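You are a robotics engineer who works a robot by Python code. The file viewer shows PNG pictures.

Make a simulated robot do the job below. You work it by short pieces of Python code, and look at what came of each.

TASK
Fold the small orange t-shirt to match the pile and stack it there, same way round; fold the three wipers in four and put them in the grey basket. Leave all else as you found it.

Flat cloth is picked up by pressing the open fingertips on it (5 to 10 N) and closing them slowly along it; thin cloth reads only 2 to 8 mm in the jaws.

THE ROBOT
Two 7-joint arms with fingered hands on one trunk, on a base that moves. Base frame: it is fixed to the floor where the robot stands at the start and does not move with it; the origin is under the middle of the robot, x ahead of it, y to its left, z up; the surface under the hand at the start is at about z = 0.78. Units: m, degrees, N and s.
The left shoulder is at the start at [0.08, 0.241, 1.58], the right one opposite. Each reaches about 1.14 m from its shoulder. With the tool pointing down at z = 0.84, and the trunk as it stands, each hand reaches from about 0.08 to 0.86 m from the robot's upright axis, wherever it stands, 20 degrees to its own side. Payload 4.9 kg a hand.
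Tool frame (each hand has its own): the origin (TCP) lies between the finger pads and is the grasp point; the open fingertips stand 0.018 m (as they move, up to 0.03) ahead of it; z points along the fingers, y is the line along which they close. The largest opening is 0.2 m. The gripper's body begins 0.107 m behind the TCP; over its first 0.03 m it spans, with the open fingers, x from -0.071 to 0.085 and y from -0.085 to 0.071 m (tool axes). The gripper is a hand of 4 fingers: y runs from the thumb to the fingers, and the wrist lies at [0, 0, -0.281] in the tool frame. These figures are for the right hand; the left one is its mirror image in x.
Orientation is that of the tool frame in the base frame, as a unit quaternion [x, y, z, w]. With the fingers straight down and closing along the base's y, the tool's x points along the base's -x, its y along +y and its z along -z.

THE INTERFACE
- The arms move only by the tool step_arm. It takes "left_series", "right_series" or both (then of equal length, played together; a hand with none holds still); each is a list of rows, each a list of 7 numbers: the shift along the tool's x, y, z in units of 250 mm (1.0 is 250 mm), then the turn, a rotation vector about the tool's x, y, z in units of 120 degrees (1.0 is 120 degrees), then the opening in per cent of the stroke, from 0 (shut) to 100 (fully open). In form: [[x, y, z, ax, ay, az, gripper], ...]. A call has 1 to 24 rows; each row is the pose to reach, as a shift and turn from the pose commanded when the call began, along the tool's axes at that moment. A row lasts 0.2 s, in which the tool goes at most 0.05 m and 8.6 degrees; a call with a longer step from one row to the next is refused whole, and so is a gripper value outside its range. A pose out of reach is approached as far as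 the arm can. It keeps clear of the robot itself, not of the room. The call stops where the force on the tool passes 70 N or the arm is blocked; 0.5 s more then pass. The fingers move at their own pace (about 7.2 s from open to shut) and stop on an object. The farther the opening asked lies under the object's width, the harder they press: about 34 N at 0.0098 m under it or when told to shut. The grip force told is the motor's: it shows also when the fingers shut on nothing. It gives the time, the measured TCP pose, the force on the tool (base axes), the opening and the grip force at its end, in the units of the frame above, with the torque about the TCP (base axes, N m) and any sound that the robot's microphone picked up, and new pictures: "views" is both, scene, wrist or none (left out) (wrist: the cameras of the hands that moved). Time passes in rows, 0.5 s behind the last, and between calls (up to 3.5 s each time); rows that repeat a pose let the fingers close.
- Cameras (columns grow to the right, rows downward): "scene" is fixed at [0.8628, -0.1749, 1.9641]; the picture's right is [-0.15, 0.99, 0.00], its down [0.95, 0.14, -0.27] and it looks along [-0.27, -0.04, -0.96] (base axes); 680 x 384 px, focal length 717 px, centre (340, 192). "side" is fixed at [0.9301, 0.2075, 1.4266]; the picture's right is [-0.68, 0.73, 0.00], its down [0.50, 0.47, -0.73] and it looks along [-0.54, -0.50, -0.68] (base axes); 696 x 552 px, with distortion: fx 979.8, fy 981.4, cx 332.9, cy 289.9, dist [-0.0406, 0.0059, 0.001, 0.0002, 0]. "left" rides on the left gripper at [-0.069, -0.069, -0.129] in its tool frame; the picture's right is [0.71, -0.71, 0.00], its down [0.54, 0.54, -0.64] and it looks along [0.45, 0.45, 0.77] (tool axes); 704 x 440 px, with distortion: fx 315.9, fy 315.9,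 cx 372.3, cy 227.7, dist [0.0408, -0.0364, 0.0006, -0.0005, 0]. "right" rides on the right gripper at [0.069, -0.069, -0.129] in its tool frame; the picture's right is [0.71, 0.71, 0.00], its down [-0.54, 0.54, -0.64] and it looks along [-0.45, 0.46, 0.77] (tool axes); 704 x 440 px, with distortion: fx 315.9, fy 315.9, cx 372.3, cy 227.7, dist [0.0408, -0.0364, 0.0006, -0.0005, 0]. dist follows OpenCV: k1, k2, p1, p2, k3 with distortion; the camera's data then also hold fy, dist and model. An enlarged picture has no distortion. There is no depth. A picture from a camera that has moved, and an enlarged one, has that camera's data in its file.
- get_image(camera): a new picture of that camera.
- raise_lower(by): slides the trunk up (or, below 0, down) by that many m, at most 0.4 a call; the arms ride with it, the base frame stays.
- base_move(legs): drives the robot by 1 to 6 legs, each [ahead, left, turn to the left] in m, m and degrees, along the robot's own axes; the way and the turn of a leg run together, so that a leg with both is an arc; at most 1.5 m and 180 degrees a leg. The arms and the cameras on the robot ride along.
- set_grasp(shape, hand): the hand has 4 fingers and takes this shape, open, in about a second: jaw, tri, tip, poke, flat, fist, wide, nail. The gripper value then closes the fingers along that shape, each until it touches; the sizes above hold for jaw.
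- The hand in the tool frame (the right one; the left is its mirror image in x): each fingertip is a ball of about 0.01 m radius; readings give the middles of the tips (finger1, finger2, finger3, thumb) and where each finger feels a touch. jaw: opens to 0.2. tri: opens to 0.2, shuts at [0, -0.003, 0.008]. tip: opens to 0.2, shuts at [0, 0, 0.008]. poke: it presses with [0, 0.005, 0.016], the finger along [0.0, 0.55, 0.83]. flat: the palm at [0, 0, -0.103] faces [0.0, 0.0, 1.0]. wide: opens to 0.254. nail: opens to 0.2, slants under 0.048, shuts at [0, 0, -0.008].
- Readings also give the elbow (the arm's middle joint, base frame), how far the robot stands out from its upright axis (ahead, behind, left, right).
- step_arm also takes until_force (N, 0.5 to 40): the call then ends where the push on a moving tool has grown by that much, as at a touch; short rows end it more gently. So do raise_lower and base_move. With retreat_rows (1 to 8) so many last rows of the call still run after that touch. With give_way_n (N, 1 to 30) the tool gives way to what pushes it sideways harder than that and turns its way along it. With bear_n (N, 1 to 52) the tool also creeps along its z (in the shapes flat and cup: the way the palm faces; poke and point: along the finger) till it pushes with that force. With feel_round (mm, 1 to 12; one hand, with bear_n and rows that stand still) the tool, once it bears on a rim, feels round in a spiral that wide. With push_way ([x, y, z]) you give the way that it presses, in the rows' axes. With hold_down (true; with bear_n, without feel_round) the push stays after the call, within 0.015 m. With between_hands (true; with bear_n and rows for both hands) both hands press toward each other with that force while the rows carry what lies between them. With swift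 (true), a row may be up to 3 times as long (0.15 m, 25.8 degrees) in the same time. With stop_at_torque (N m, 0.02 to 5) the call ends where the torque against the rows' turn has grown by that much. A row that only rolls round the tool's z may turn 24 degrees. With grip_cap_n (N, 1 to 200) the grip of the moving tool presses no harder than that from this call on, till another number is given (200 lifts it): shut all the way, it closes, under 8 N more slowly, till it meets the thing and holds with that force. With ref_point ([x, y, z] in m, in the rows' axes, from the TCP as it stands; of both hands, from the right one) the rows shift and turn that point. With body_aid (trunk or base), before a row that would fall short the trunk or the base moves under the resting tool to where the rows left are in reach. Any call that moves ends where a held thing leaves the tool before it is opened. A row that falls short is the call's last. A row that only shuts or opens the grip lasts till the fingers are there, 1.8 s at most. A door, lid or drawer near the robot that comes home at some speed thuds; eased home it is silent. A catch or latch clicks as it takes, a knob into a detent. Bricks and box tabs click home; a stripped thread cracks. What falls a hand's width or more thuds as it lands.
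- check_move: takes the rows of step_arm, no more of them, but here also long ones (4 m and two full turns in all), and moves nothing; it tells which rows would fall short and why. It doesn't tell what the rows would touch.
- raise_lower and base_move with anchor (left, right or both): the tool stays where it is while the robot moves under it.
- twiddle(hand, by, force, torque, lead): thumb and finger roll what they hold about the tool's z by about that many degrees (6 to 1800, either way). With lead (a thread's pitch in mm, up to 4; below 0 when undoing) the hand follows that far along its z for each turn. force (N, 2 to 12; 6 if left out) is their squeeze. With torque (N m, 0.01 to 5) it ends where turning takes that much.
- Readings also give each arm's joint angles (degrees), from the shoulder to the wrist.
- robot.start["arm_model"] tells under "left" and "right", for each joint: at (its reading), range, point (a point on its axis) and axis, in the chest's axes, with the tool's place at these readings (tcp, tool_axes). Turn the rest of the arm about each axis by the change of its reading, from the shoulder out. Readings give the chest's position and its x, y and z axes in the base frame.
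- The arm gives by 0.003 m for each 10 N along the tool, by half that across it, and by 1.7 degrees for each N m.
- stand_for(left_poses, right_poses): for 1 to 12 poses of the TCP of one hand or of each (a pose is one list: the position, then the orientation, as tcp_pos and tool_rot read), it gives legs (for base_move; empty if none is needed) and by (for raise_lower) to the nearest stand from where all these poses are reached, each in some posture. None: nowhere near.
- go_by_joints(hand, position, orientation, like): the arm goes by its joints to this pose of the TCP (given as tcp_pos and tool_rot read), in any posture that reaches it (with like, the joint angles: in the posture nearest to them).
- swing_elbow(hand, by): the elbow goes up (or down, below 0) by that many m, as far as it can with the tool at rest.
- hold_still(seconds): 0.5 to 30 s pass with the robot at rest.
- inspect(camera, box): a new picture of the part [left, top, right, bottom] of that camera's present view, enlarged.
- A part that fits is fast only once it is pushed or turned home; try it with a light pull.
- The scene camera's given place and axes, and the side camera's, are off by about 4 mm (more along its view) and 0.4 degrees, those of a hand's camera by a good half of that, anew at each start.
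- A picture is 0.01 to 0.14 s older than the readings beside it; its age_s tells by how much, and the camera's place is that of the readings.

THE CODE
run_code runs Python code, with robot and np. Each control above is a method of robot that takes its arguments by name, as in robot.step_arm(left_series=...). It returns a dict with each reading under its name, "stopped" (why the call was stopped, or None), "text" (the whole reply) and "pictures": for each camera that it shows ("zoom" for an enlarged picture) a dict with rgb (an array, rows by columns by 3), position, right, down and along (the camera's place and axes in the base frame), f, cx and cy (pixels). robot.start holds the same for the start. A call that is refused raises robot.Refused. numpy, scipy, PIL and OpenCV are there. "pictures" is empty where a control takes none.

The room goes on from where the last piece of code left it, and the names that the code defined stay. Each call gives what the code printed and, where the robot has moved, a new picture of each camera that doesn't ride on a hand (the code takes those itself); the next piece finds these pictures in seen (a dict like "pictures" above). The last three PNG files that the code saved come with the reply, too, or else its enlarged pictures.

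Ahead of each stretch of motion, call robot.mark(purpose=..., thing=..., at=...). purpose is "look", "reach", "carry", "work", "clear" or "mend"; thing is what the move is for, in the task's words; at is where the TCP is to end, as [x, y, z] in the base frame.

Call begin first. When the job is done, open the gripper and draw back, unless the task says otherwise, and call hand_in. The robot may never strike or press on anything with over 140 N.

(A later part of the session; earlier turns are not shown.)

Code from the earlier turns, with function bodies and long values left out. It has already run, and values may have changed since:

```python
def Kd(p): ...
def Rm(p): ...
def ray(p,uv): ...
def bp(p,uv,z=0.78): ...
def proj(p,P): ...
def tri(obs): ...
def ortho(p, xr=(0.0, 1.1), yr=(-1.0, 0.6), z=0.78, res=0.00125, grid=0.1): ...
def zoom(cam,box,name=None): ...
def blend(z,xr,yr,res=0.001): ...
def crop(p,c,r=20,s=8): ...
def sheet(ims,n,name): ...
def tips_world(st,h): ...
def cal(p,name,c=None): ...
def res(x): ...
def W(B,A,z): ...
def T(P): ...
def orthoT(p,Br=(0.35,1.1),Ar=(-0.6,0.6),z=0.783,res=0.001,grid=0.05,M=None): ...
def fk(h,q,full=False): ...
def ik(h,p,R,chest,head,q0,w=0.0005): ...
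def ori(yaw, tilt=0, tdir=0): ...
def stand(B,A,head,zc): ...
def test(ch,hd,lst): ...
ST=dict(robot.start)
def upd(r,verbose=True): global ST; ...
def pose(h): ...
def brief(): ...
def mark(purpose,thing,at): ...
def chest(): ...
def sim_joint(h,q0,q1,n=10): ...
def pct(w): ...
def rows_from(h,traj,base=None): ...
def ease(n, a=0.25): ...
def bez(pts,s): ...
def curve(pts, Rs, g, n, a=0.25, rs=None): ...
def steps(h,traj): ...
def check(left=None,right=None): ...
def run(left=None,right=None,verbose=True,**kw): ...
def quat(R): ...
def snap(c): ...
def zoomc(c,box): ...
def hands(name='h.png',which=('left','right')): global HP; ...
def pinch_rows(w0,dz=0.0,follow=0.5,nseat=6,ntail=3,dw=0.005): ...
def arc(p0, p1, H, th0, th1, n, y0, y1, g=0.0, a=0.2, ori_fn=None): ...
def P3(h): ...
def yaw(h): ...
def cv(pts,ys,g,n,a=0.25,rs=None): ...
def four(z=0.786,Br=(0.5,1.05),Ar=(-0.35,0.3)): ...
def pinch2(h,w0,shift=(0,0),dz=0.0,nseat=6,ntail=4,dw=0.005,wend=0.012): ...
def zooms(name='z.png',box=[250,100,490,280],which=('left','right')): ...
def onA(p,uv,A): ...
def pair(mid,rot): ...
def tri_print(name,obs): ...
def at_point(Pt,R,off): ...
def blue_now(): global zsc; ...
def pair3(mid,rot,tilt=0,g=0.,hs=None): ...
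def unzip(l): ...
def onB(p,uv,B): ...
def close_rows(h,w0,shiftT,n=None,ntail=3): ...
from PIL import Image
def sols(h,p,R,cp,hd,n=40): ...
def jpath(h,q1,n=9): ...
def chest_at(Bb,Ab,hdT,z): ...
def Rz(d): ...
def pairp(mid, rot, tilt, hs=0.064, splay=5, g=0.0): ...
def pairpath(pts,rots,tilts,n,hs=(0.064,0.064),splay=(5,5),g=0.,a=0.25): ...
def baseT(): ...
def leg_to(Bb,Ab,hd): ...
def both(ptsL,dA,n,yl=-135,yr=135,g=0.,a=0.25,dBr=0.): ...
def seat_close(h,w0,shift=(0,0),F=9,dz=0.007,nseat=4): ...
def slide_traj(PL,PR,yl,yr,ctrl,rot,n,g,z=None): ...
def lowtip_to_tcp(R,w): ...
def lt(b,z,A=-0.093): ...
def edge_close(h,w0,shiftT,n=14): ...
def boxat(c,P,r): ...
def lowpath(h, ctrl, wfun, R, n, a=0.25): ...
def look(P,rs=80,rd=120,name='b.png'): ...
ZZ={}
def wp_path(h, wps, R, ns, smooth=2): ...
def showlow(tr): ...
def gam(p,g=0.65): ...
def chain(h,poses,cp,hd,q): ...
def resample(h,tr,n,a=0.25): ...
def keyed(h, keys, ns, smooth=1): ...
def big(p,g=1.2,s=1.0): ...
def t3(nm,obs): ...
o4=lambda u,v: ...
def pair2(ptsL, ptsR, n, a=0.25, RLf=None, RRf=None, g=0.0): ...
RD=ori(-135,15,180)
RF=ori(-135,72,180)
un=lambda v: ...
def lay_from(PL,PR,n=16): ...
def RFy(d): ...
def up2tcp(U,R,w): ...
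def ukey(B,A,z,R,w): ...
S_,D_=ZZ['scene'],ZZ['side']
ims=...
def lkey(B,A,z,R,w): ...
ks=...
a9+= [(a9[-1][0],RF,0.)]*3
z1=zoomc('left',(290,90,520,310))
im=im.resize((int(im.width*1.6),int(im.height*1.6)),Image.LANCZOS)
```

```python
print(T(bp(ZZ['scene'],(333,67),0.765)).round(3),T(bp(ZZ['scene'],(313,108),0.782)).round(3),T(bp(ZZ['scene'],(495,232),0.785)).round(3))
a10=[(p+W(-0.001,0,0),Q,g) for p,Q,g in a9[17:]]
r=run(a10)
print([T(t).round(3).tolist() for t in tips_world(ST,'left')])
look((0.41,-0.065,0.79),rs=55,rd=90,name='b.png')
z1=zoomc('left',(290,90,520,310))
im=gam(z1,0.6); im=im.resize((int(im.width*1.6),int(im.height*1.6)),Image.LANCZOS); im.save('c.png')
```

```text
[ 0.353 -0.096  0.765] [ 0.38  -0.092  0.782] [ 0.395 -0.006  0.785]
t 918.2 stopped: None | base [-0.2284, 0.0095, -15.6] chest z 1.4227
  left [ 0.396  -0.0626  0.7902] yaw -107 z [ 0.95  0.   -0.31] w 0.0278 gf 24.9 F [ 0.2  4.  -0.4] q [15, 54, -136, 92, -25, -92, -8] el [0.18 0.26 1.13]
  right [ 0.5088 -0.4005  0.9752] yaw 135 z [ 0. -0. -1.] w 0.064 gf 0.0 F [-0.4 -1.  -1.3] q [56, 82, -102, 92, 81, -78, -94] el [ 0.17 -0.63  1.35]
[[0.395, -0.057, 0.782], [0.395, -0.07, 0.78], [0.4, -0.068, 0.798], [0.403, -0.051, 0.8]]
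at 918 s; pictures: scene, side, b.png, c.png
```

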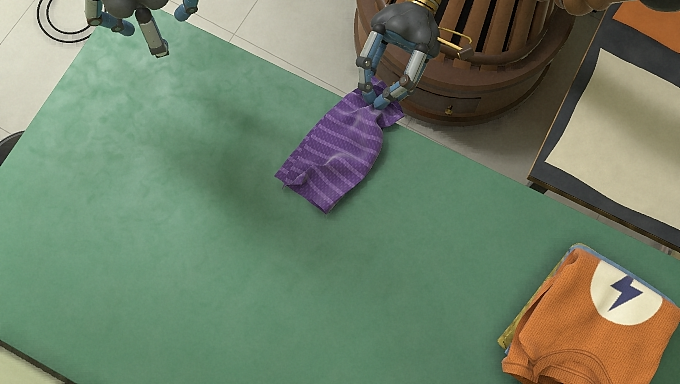

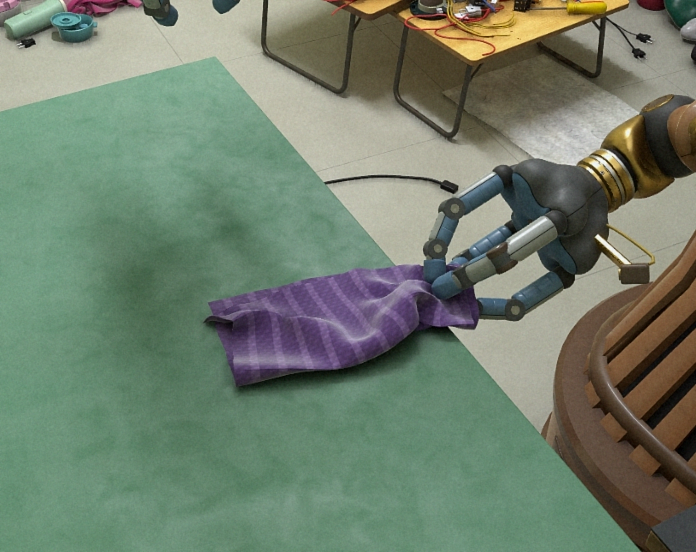

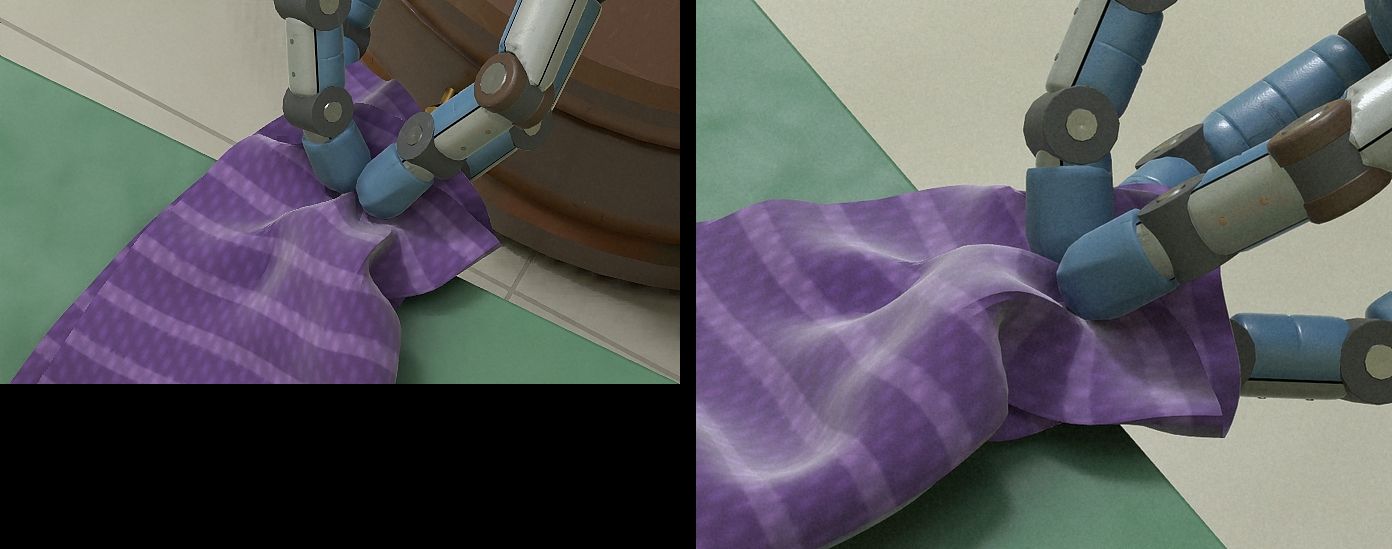

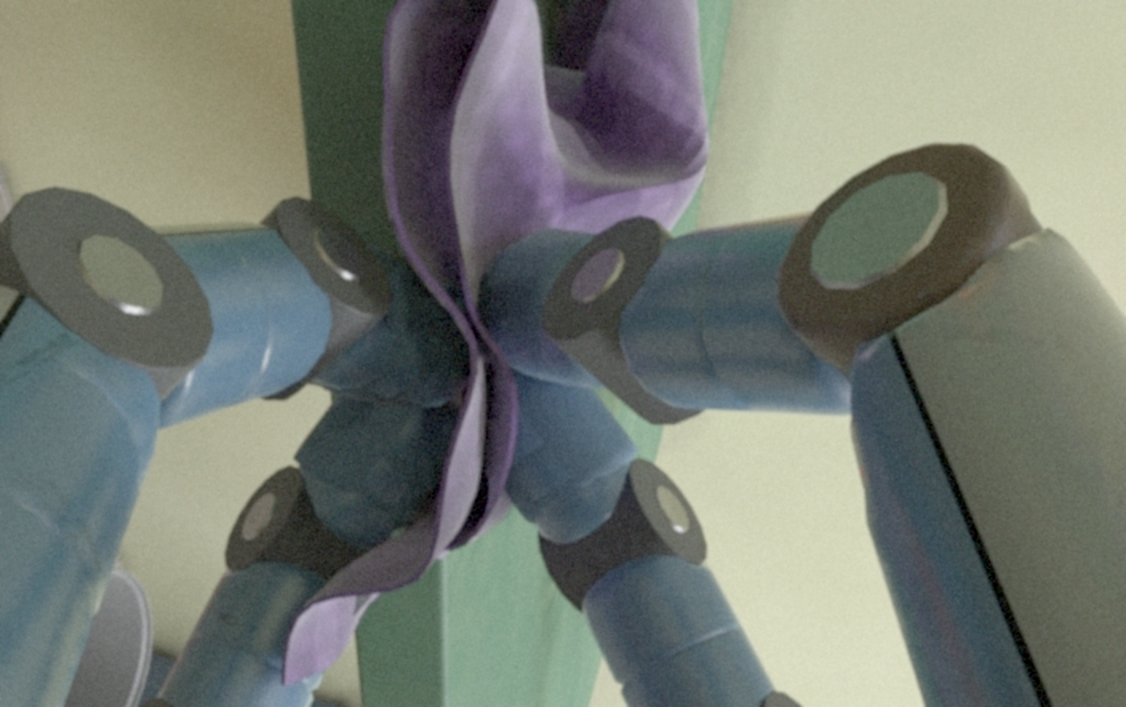

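```python
P=P3('left'); Ac=-0.07
a11=cv([P,(0.41,-0.064,0.88),(0.41,-0.068,0.99),(0.362,Ac,1.035)],[pose('left')[1],RD],0.,16)
r=check(a11)
if 'every row' in r['text']:
    mark('work','purple wiper',W(0.362,Ac,1.035))
    r=run(a11)
    look((0.37,Ac,0.92),rs=100,rd=190,name='b.png')
    hands('h.png')
```

```text
left max step (np.float64(0.0194), np.float64(4.3))
every row is in reach
left fingertips at the last pose, as now bent (base frame): [[0.314, -0.175, 1.032], [0.308, -0.187, 1.031], [0.325, -0.192, 1.037], [0.334, -0.177, 1.034]]
t 921.9 stopped: None | base [-0.2284, 0.0095, -15.6] chest z 1.4223
  left [ 0.3616 -0.0703  1.0358] yaw -135 z [ 0.26  0.   -0.97] w 0.0229 gf 24.7 F [-1.1  1.  -1.7] q [24, 77, -97, 118, 60, -91, -44] el [0.25 0.34 1.32]
  right [ 0.5088 -0.4005  0.9752] yaw 135 z [ 0. -0. -1.] w 0.064 gf 0.1 F [-0.4 -1.  -1.2] q [57, 82, -102, 93, 81, -78, -94] el [ 0.17 -0.63  1.35]
at 923 s; pictures: scene, side, b.png, h.png
```

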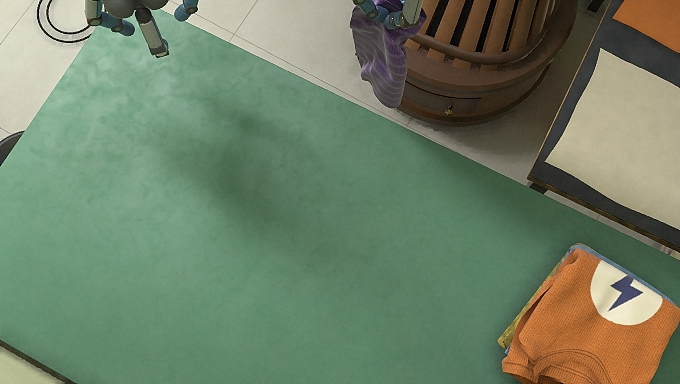

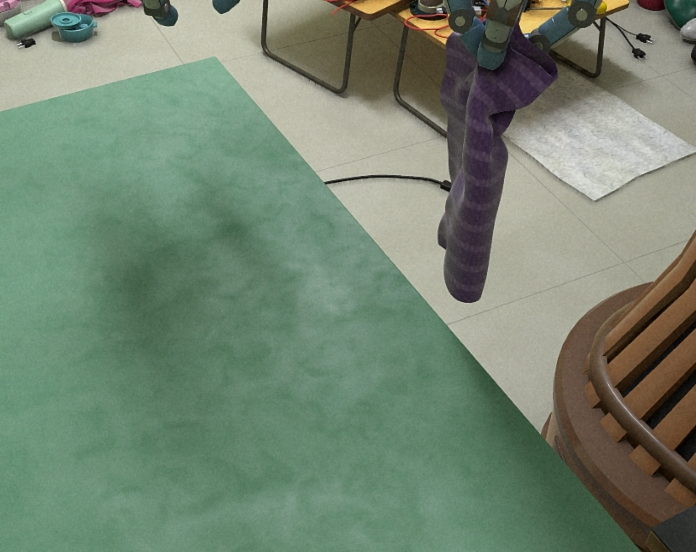

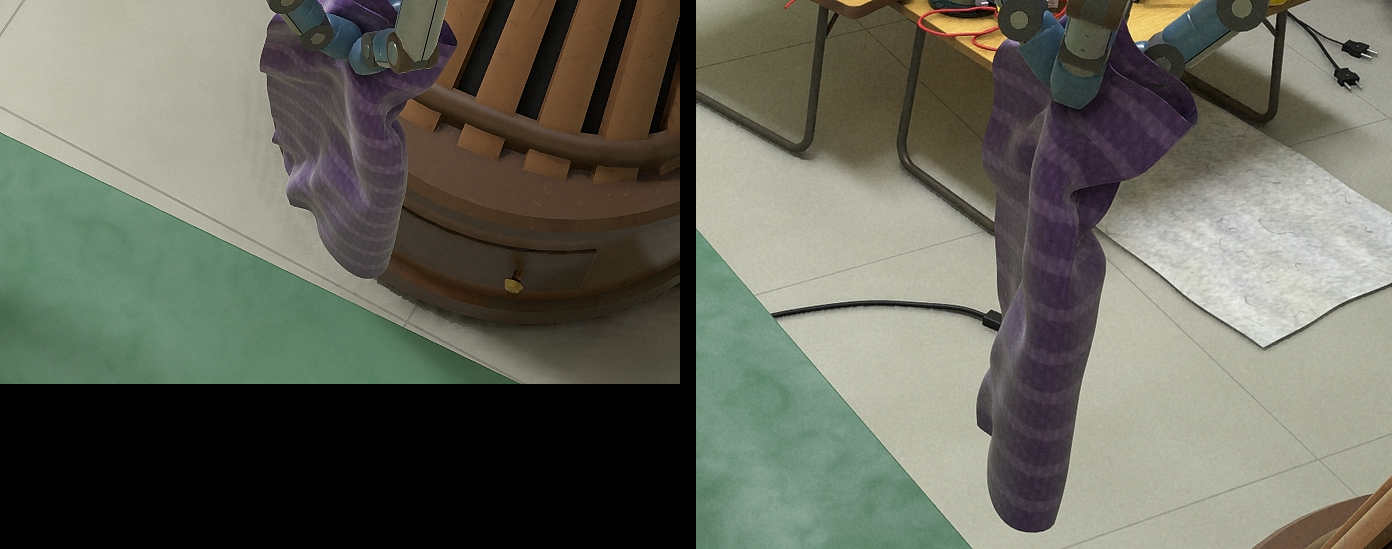

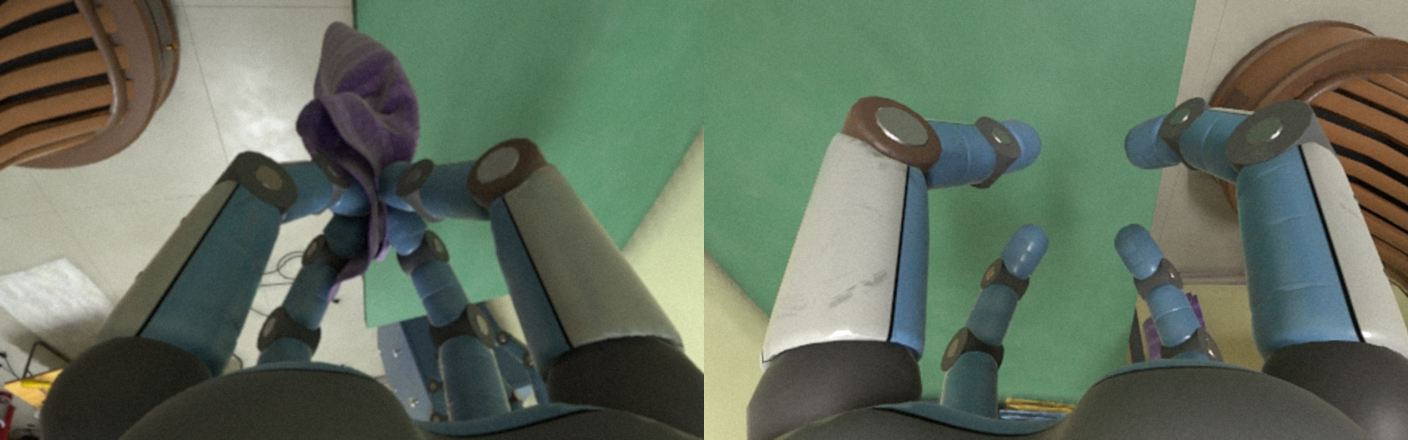

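```python
t3('bottom fold',[(ZZ['scene'],(372,278)),(ZZ['side'],(1030-696,531))])
t3('bottom ripple',[(ZZ['scene'],(288,203)),(ZZ['side'],(978-696,425))])
P=P3('left')
a12=cv([P,(0.345,Ac,0.95),(0.335,Ac,0.84),(0.37,Ac,0.828),(0.45,Ac,0.832),(0.562,Ac,0.832)],[RD,RD],0.,24)
print(np.array([T(p) for p,Q,g in a12]).round(3)[::2])
r=check(a12)
```

```text
bottom fold [ 0.399 -0.023  0.802] [[3.0, -3.0], [-5.4, 1.8]]
bottom ripple [ 0.381 -0.098  0.81 ] [[1.0, -1.1], [-1.8, 0.6]]
[[ 0.361 -0.07   1.031]
 [ 0.358 -0.07   1.013]
 [ 0.353 -0.07   0.982]
 [ 0.35  -0.07   0.944]
 [ 0.352 -0.07   0.905]
 [ 0.365 -0.07   0.869]
 [ 0.394 -0.07   0.845]
 [ 0.431 -0.07   0.835]
 [ 0.469 -0.07   0.832]
 [ 0.507 -0.07   0.832]
 [ 0.539 -0.07   0.832]
 [ 0.558 -0.07   0.832]]
left max step (np.float64(0.0192), np.float64(0.6))
every row is in reach
left fingertips at the last pose, as now bent (base frame): [[0.504, -0.24, 0.828], [0.499, -0.253, 0.827], [0.517, -0.255, 0.832], [0.523, -0.242, 0.83]]
at 923 s; pictures: scene, side
```

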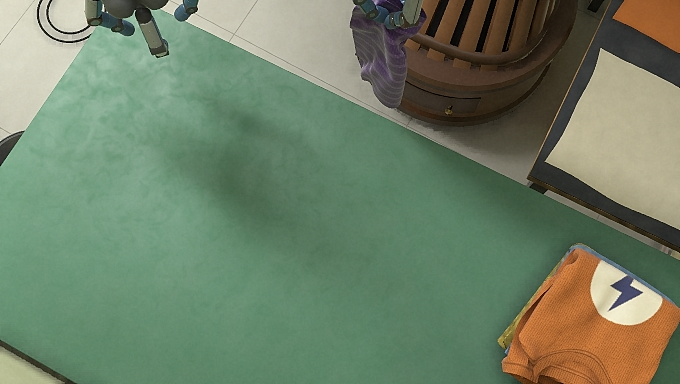

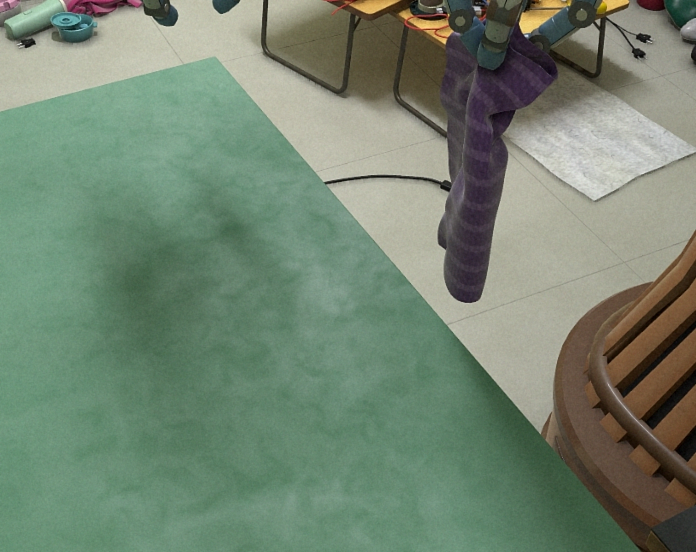

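```python
a12=cv([P,(0.325,Ac,1.0),(0.335,Ac,0.83),(0.365,Ac,0.826),(0.45,Ac,0.832),(0.575,Ac,0.832)],[RD,RD],0.,28)
print(np.array([T(p) for p,Q,g in a12]).round(3)[::3])
r=check(a12)
if 'every row' in r['text']:
    mark('work','purple wiper',W(0.575,Ac,0.832))
    r=run(a12)
    look((0.48,Ac,0.79),rs=90,rd=170,name='b.png')
    hands('h.png')
```

```text
[[ 0.359 -0.07   1.033]
 [ 0.348 -0.07   1.009]
 [ 0.342 -0.07   0.962]
 [ 0.346 -0.07   0.911]
 [ 0.367 -0.07   0.864]
 [ 0.412 -0.07   0.838]
 [ 0.463 -0.07   0.832]
 [ 0.515 -0.07   0.832]
 [ 0.556 -0.07   0.832]
 [ 0.575 -0.07   0.832]]
left max step (np.float64(0.0173), np.float64(0.6))
every row is in reach
left fingertips at the last pose, as now bent (base frame): [[0.517, -0.245, 0.828], [0.511, -0.258, 0.827], [0.529, -0.259, 0.832], [0.536, -0.247, 0.83]]
t 929.5 stopped: None | base [-0.2284, 0.0095, -15.6] chest z 1.4223
  left [ 0.5753 -0.0698  0.8308] yaw -134 z [ 0.26  0.   -0.97] w 0.0228 gf 25.5 F [-1.6  2.2 -0.2] q [11, 68, -101, 67, 58, -64, -72] el [0.26 0.24 1.25]
  right [ 0.5088 -0.4005  0.9751] yaw 135 z [ 0. -0. -1.] w 0.064 gf 0.0 F [-0.6 -1.5 -0.4] q [57, 82, -102, 93, 81, -78, -94] el [ 0.17 -0.63  1.35]
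at 930 s; pictures: scene, side, b.png, h.png
```

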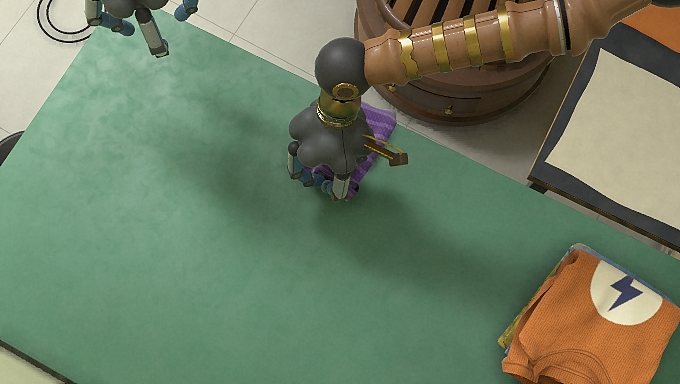

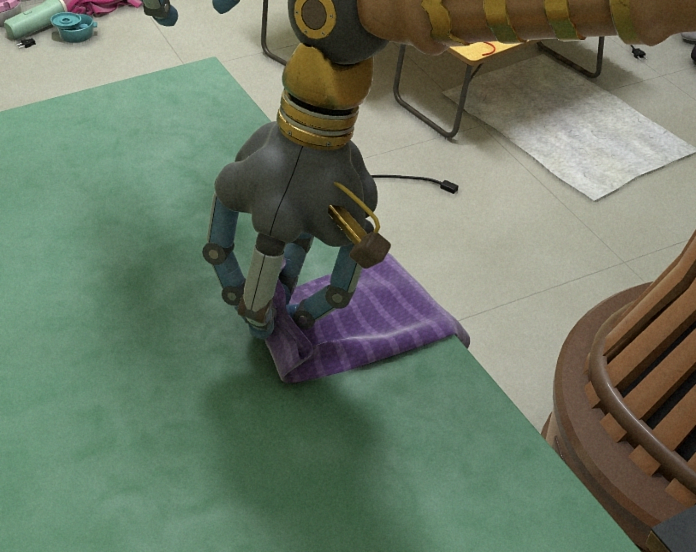

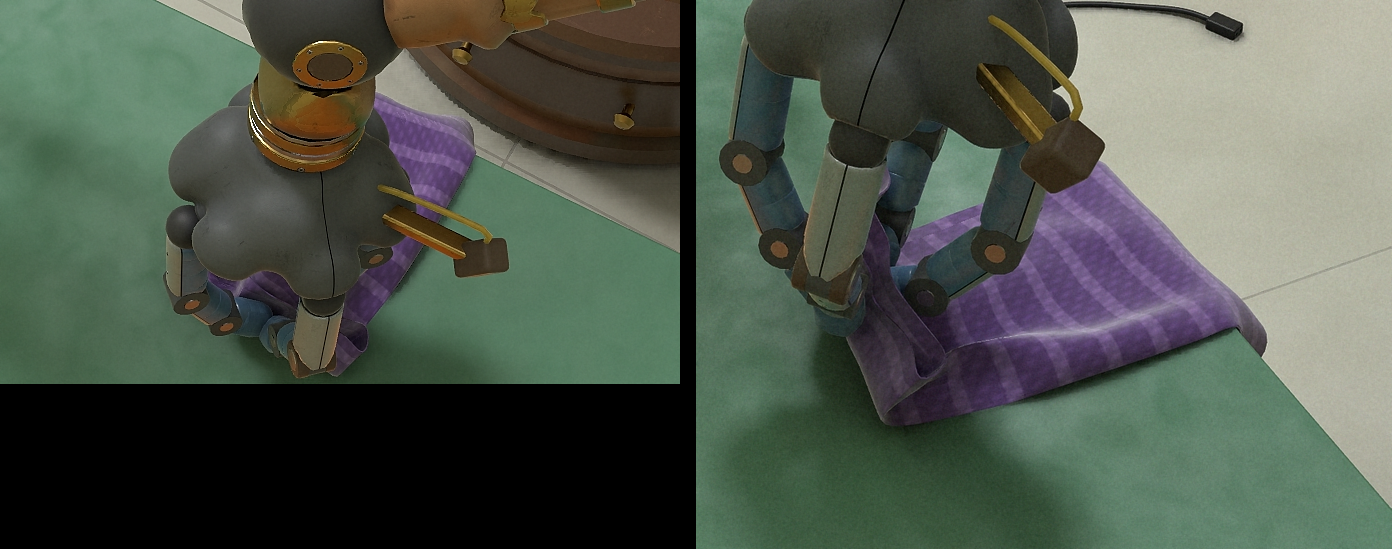

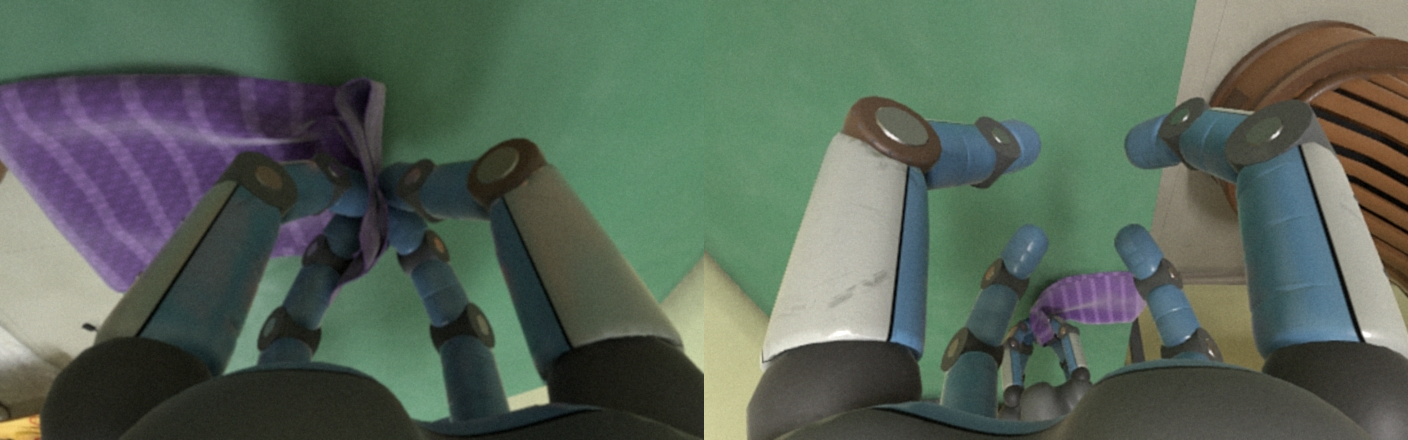

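```python
z1=zoomc('right',(315,255,465,350)); z2=zoomc('side',(380,270,500,380))
sheet([gam(z1,0.7),gam(z2,0.6)],2,'c.png')
o1=orthoT(HP['left'],(0.36,0.62),(-0.17,0.03),0.784,0.0004,0.02); o2=orthoT(ZZ['side'],(0.36,0.62),(-0.17,0.03),0.784,0.0004,0.02); o3=orthoT(ZZ['scene'],(0.36,0.62),(-0.17,0.03),0.784,0.0004,0.02)
sheet([o1,o2,o3],3,'a.png')
print(onA(ZZ['side'],(1264-696,355),-0.005).round(3))
```

```text
[ 0.4   -0.005  0.759]
at 930 s; pictures: c.png, a.png
```

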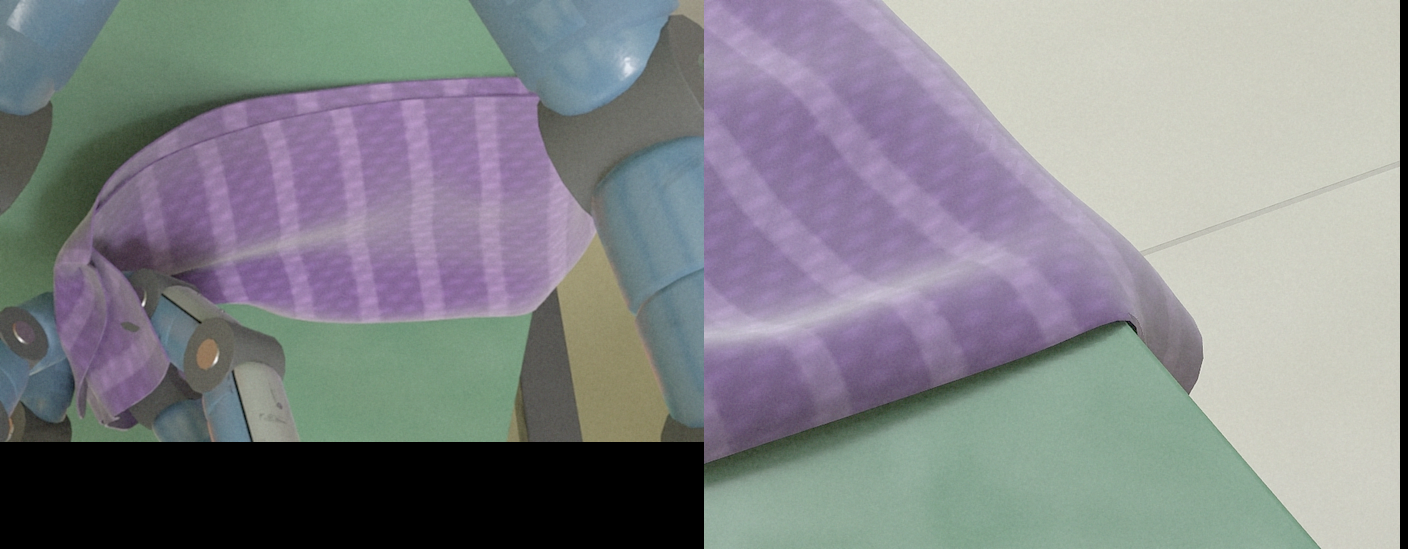

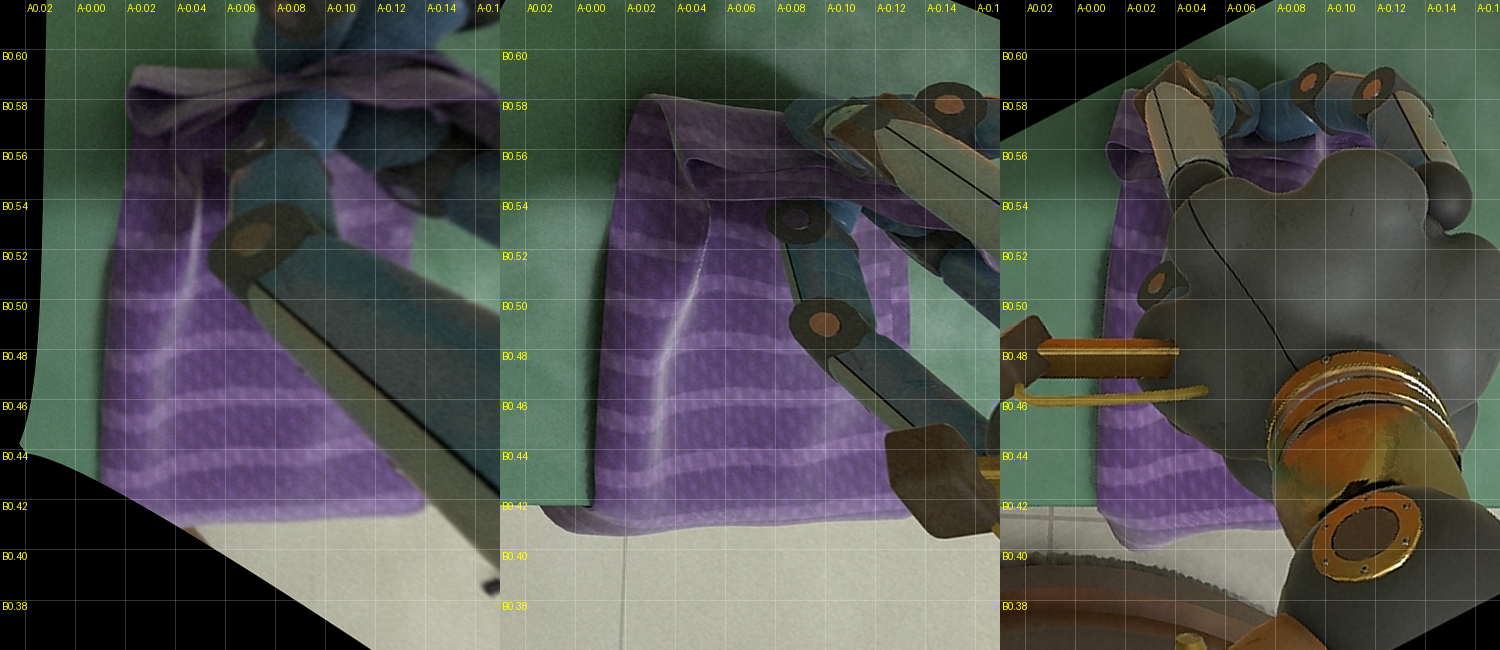

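```python
Ac=-0.071
ks=[(0.553,Ac,0.863,ori(-135,24,180),0),(0.497,Ac,0.876,ori(-135,44,180),0),(0.44,Ac,0.852,ori(-135,62,180),0),(0.404,Ac,0.808,RF,0)]
a13=keyed('left',ks,[4,5,5,5],2); a13=[(p,Q,0.) for p,Q,g in a13]; a13=resample('left',a13,18)
r=check(a13)
if 'every row' in r['text']:
    mark('work','purple wiper',W(0.404,Ac,0.808))
    r=run(a13)
    look((0.45,Ac,0.79),rs=65,rd=120,name='b.png')
    z1=zoomc('left',(250,20,560,330))
    im=gam(z1,0.6); im=im.resize((int(im.width*1.6),int(im.height*1.6)),Image.LANCZOS); im.save('c.png')
    o2=orthoT(ZZ['side'],(0.36,0.56),(-0.17,0.03),0.79,0.0004,0.02); o3=orthoT(ZZ['scene'],(0.36,0.56),(-0.17,0.03),0.79,0.0004,0.02)
    sheet([o2,o3],2,'a.png')
```

```text
left max step (np.float64(0.0159), np.float64(5.3))
every row is in reach
left fingertips at the last pose, as now bent (base frame): [[0.36, -0.193, 0.801], [0.356, -0.205, 0.8], [0.363, -0.204, 0.817], [0.369, -0.191, 0.817]]
t 934.0 stopped: None | base [-0.2284, 0.0095, -15.6] chest z 1.4229
  left [ 0.4033 -0.0711  0.8088] yaw -107 z [ 0.95  0.   -0.32] w 0.0226 gf 25.4 F [0.4 4.3 0.3] q [19, 52, -132, 94, -28, -90, -15] el [0.17 0.28 1.12]
  right [ 0.5088 -0.4005  0.9752] yaw 135 z [ 0. -0. -1.] w 0.064 gf 0.1 F [-0.6 -1.5 -0.4] q [56, 82, -103, 92, 81, -78, -94] el [ 0.17 -0.63  1.35]
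at 934 s; pictures: scene, side, b.png, c.png, a.png
```

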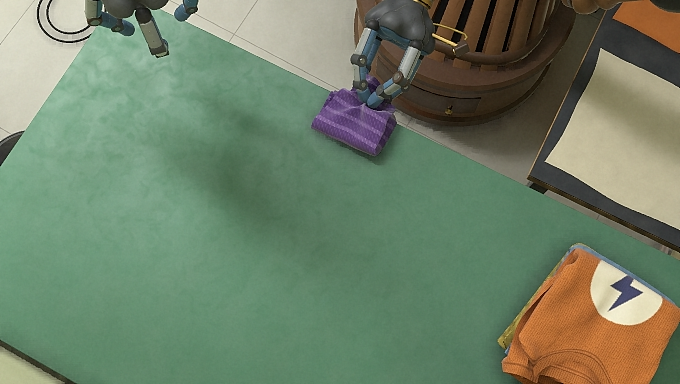

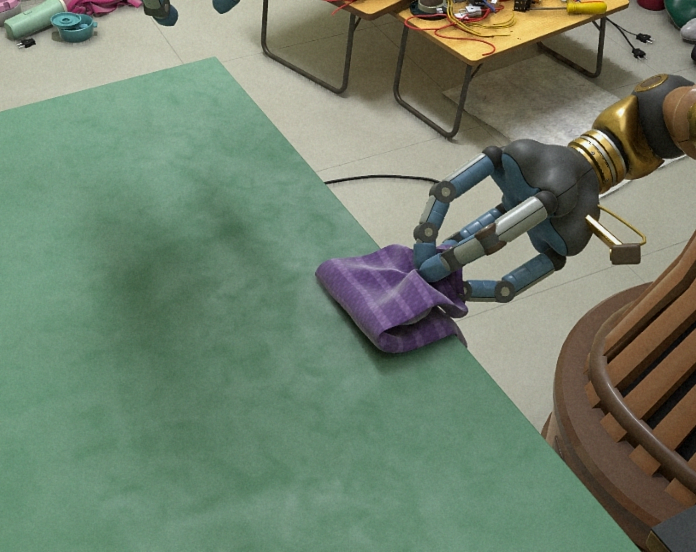

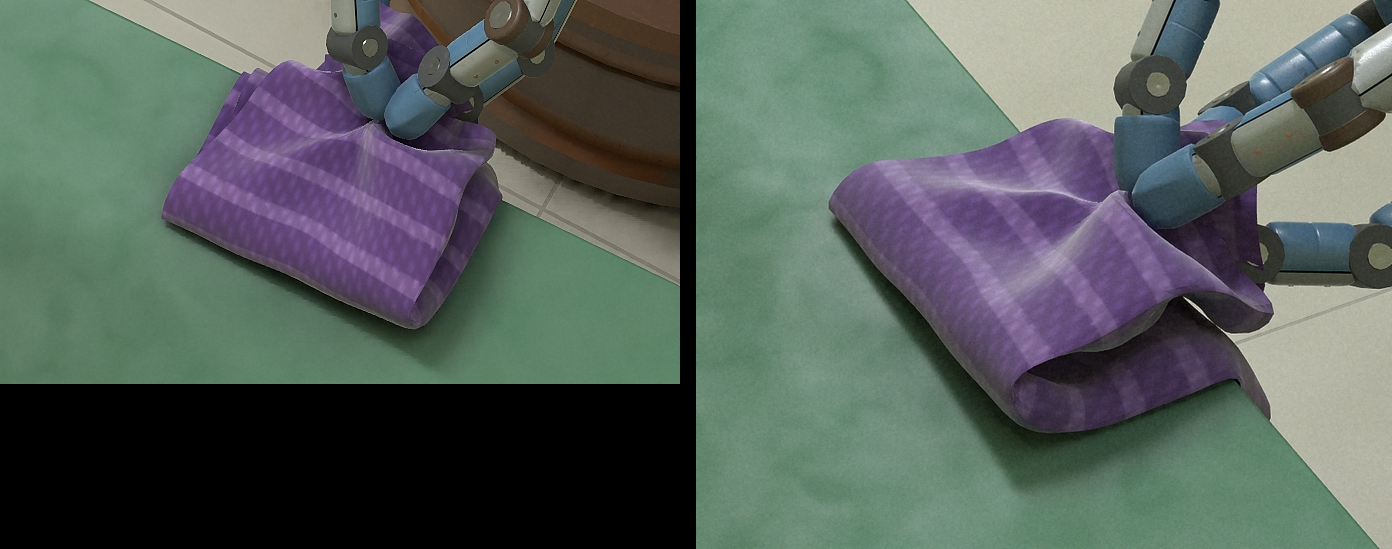

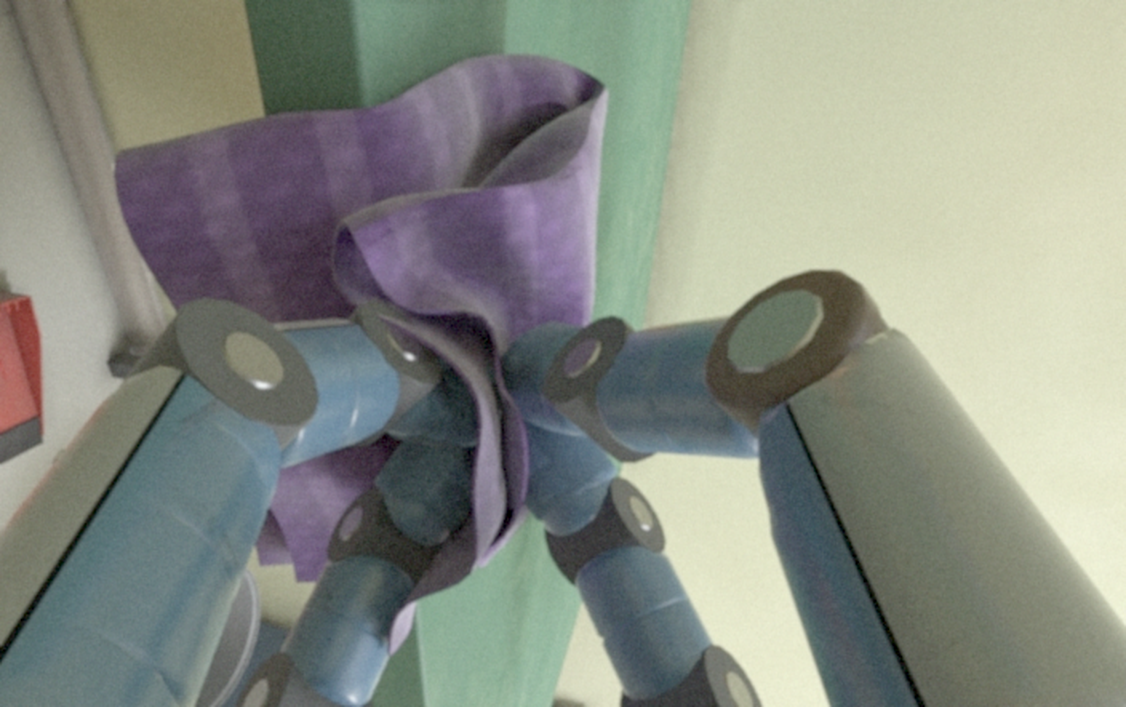

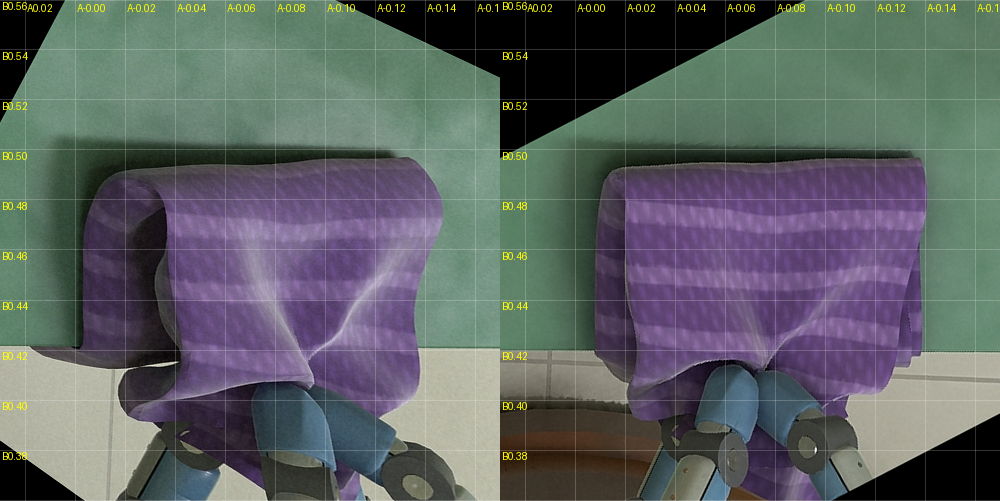

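```python
for uv in [(118,165),(178,305),(260,560),(300,580)]:
    u=(uv[0]/1.6,uv[1]/1.6); print(uv,[onB(z1,u,B).round(3).tolist() for B in (0.395,0.405,0.415)])
wps=[(0.403,0.792,.04),(0.384,0.778,.066),(0.370,0.748,.092),(0.368,0.708,.128)]
a14=keyed('left',[lkey(b,Ac,z,RF,w) for b,z,w in wps],[4,5,5,7],2)
showlow(a14[::2]); r=check(a14)
```

```text
(118, 165) [[0.395, -0.019, 0.736], [0.405, -0.023, 0.727], [0.415, -0.027, 0.717]]
(178, 305) [[0.395, -0.048, 0.741], [0.405, -0.054, 0.731], [0.415, -0.06, 0.722]]
(260, 560) [[0.395, -0.126, 0.743], [0.405, -0.139, 0.734], [0.415, -0.152, 0.724]]
(300, 580) [[0.395, -0.13, 0.755], [0.405, -0.144, 0.747], [0.415, -0.157, 0.738]]
[ 0.403 -0.071  0.81 ] low [ 0.405 -0.071  0.792] up [ 0.416 -0.071  0.824] 0.027
[ 0.402 -0.071  0.813] low [ 0.404 -0.071  0.792] up [ 0.416 -0.071  0.829] 0.036
[ 0.399 -0.071  0.813] low [ 0.399 -0.071  0.789] up [ 0.413 -0.071  0.833] 0.045
[ 0.392 -0.071  0.811] low [ 0.392 -0.071  0.784] up [ 0.408 -0.071  0.834] 0.056
[ 0.386 -0.071  0.808] low [ 0.384 -0.071  0.777] up [ 0.403 -0.071  0.835] 0.066
[ 0.381 -0.071  0.801] low [ 0.378 -0.071  0.766] up [ 0.399 -0.071  0.831] 0.076
[ 0.377 -0.071  0.792] low [ 0.373 -0.071  0.754] up [ 0.396 -0.071  0.826] 0.087
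[ 0.375 -0.071  0.784] low [ 0.37  -0.071  0.742] up [ 0.395 -0.071  0.821] 0.097
[ 0.375 -0.071  0.776] low [ 0.369 -0.071  0.731] up [ 0.397 -0.071  0.817] 0.107
[ 0.376 -0.071  0.768] low [ 0.369 -0.071  0.719] up [ 0.399 -0.071  0.812] 0.118
[ 0.377 -0.071  0.76 ] low [ 0.368 -0.071  0.708] up [ 0.4   -0.071  0.808] 0.128
left max step (np.float64(0.0048), np.float64(0.1))
every row is in reach
left fingertips at the last pose, as now bent (base frame): [[0.336, -0.184, 0.752], [0.331, -0.198, 0.75], [0.337, -0.195, 0.768], [0.344, -0.183, 0.769]]
at 934 s; pictures: scene, side
```

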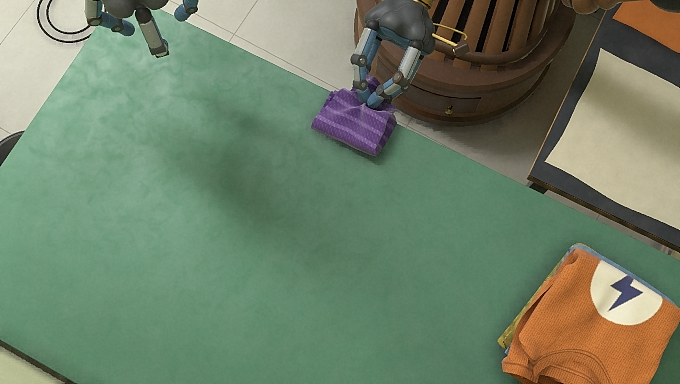

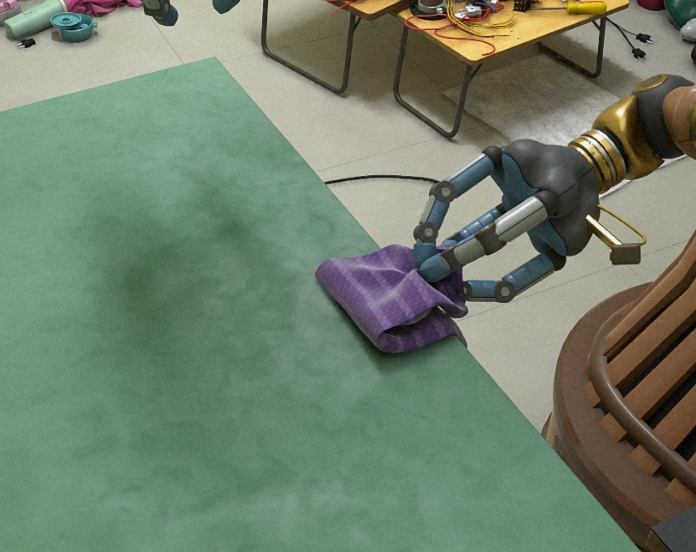

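```python
wps=[(0.406,0.793,.046),(0.387,0.779,.070),(0.372,0.748,.094),(0.370,0.708,.128)]
a14=keyed('left',[lkey(b,Ac,z,RF,w) for b,z,w in wps],[5,5,5,7],2)
mark('clear','purple wiper',a14[-1][0])
r=run(a14[:11])
look((0.45,Ac,0.79),rs=65,rd=120,name='b.png')
z1=zoomc('left',(250,20,560,330))
im=gam(z1,0.6); im=im.resize((int(im.width*1.6),int(im.height*1.6)),Image.LANCZOS); im.save('c.png')
o2=orthoT(ZZ['side'],(0.36,0.56),(-0.17,0.03),0.79,0.0004,0.02); o3=orthoT(ZZ['scene'],(0.36,0.56),(-0.17,0.03),0.79,0.0004,0.02)
sheet([o2,o3],2,'a.png')
```

```text
t 936.6 stopped: None | base [-0.2284, 0.0095, -15.6] chest z 1.4219
  left [ 0.3865 -0.0713  0.8073] yaw -107 z [ 0.95  0.   -0.31] w 0.0741 gf 0.1 F [0.7 3.1 1.6] q [19, 51, -133, 95, -28, -92, -14] el [0.16 0.27 1.12]
  right [ 0.5088 -0.4005  0.9752] yaw 135 z [ 0. -0. -1.] w 0.064 gf 0.0 F [-0.5 -1.3 -0.4] q [56, 82, -102, 92, 81, -78, -94] el [ 0.17 -0.63  1.35]
at 937 s; pictures: scene, side, b.png, c.png, a.png
```

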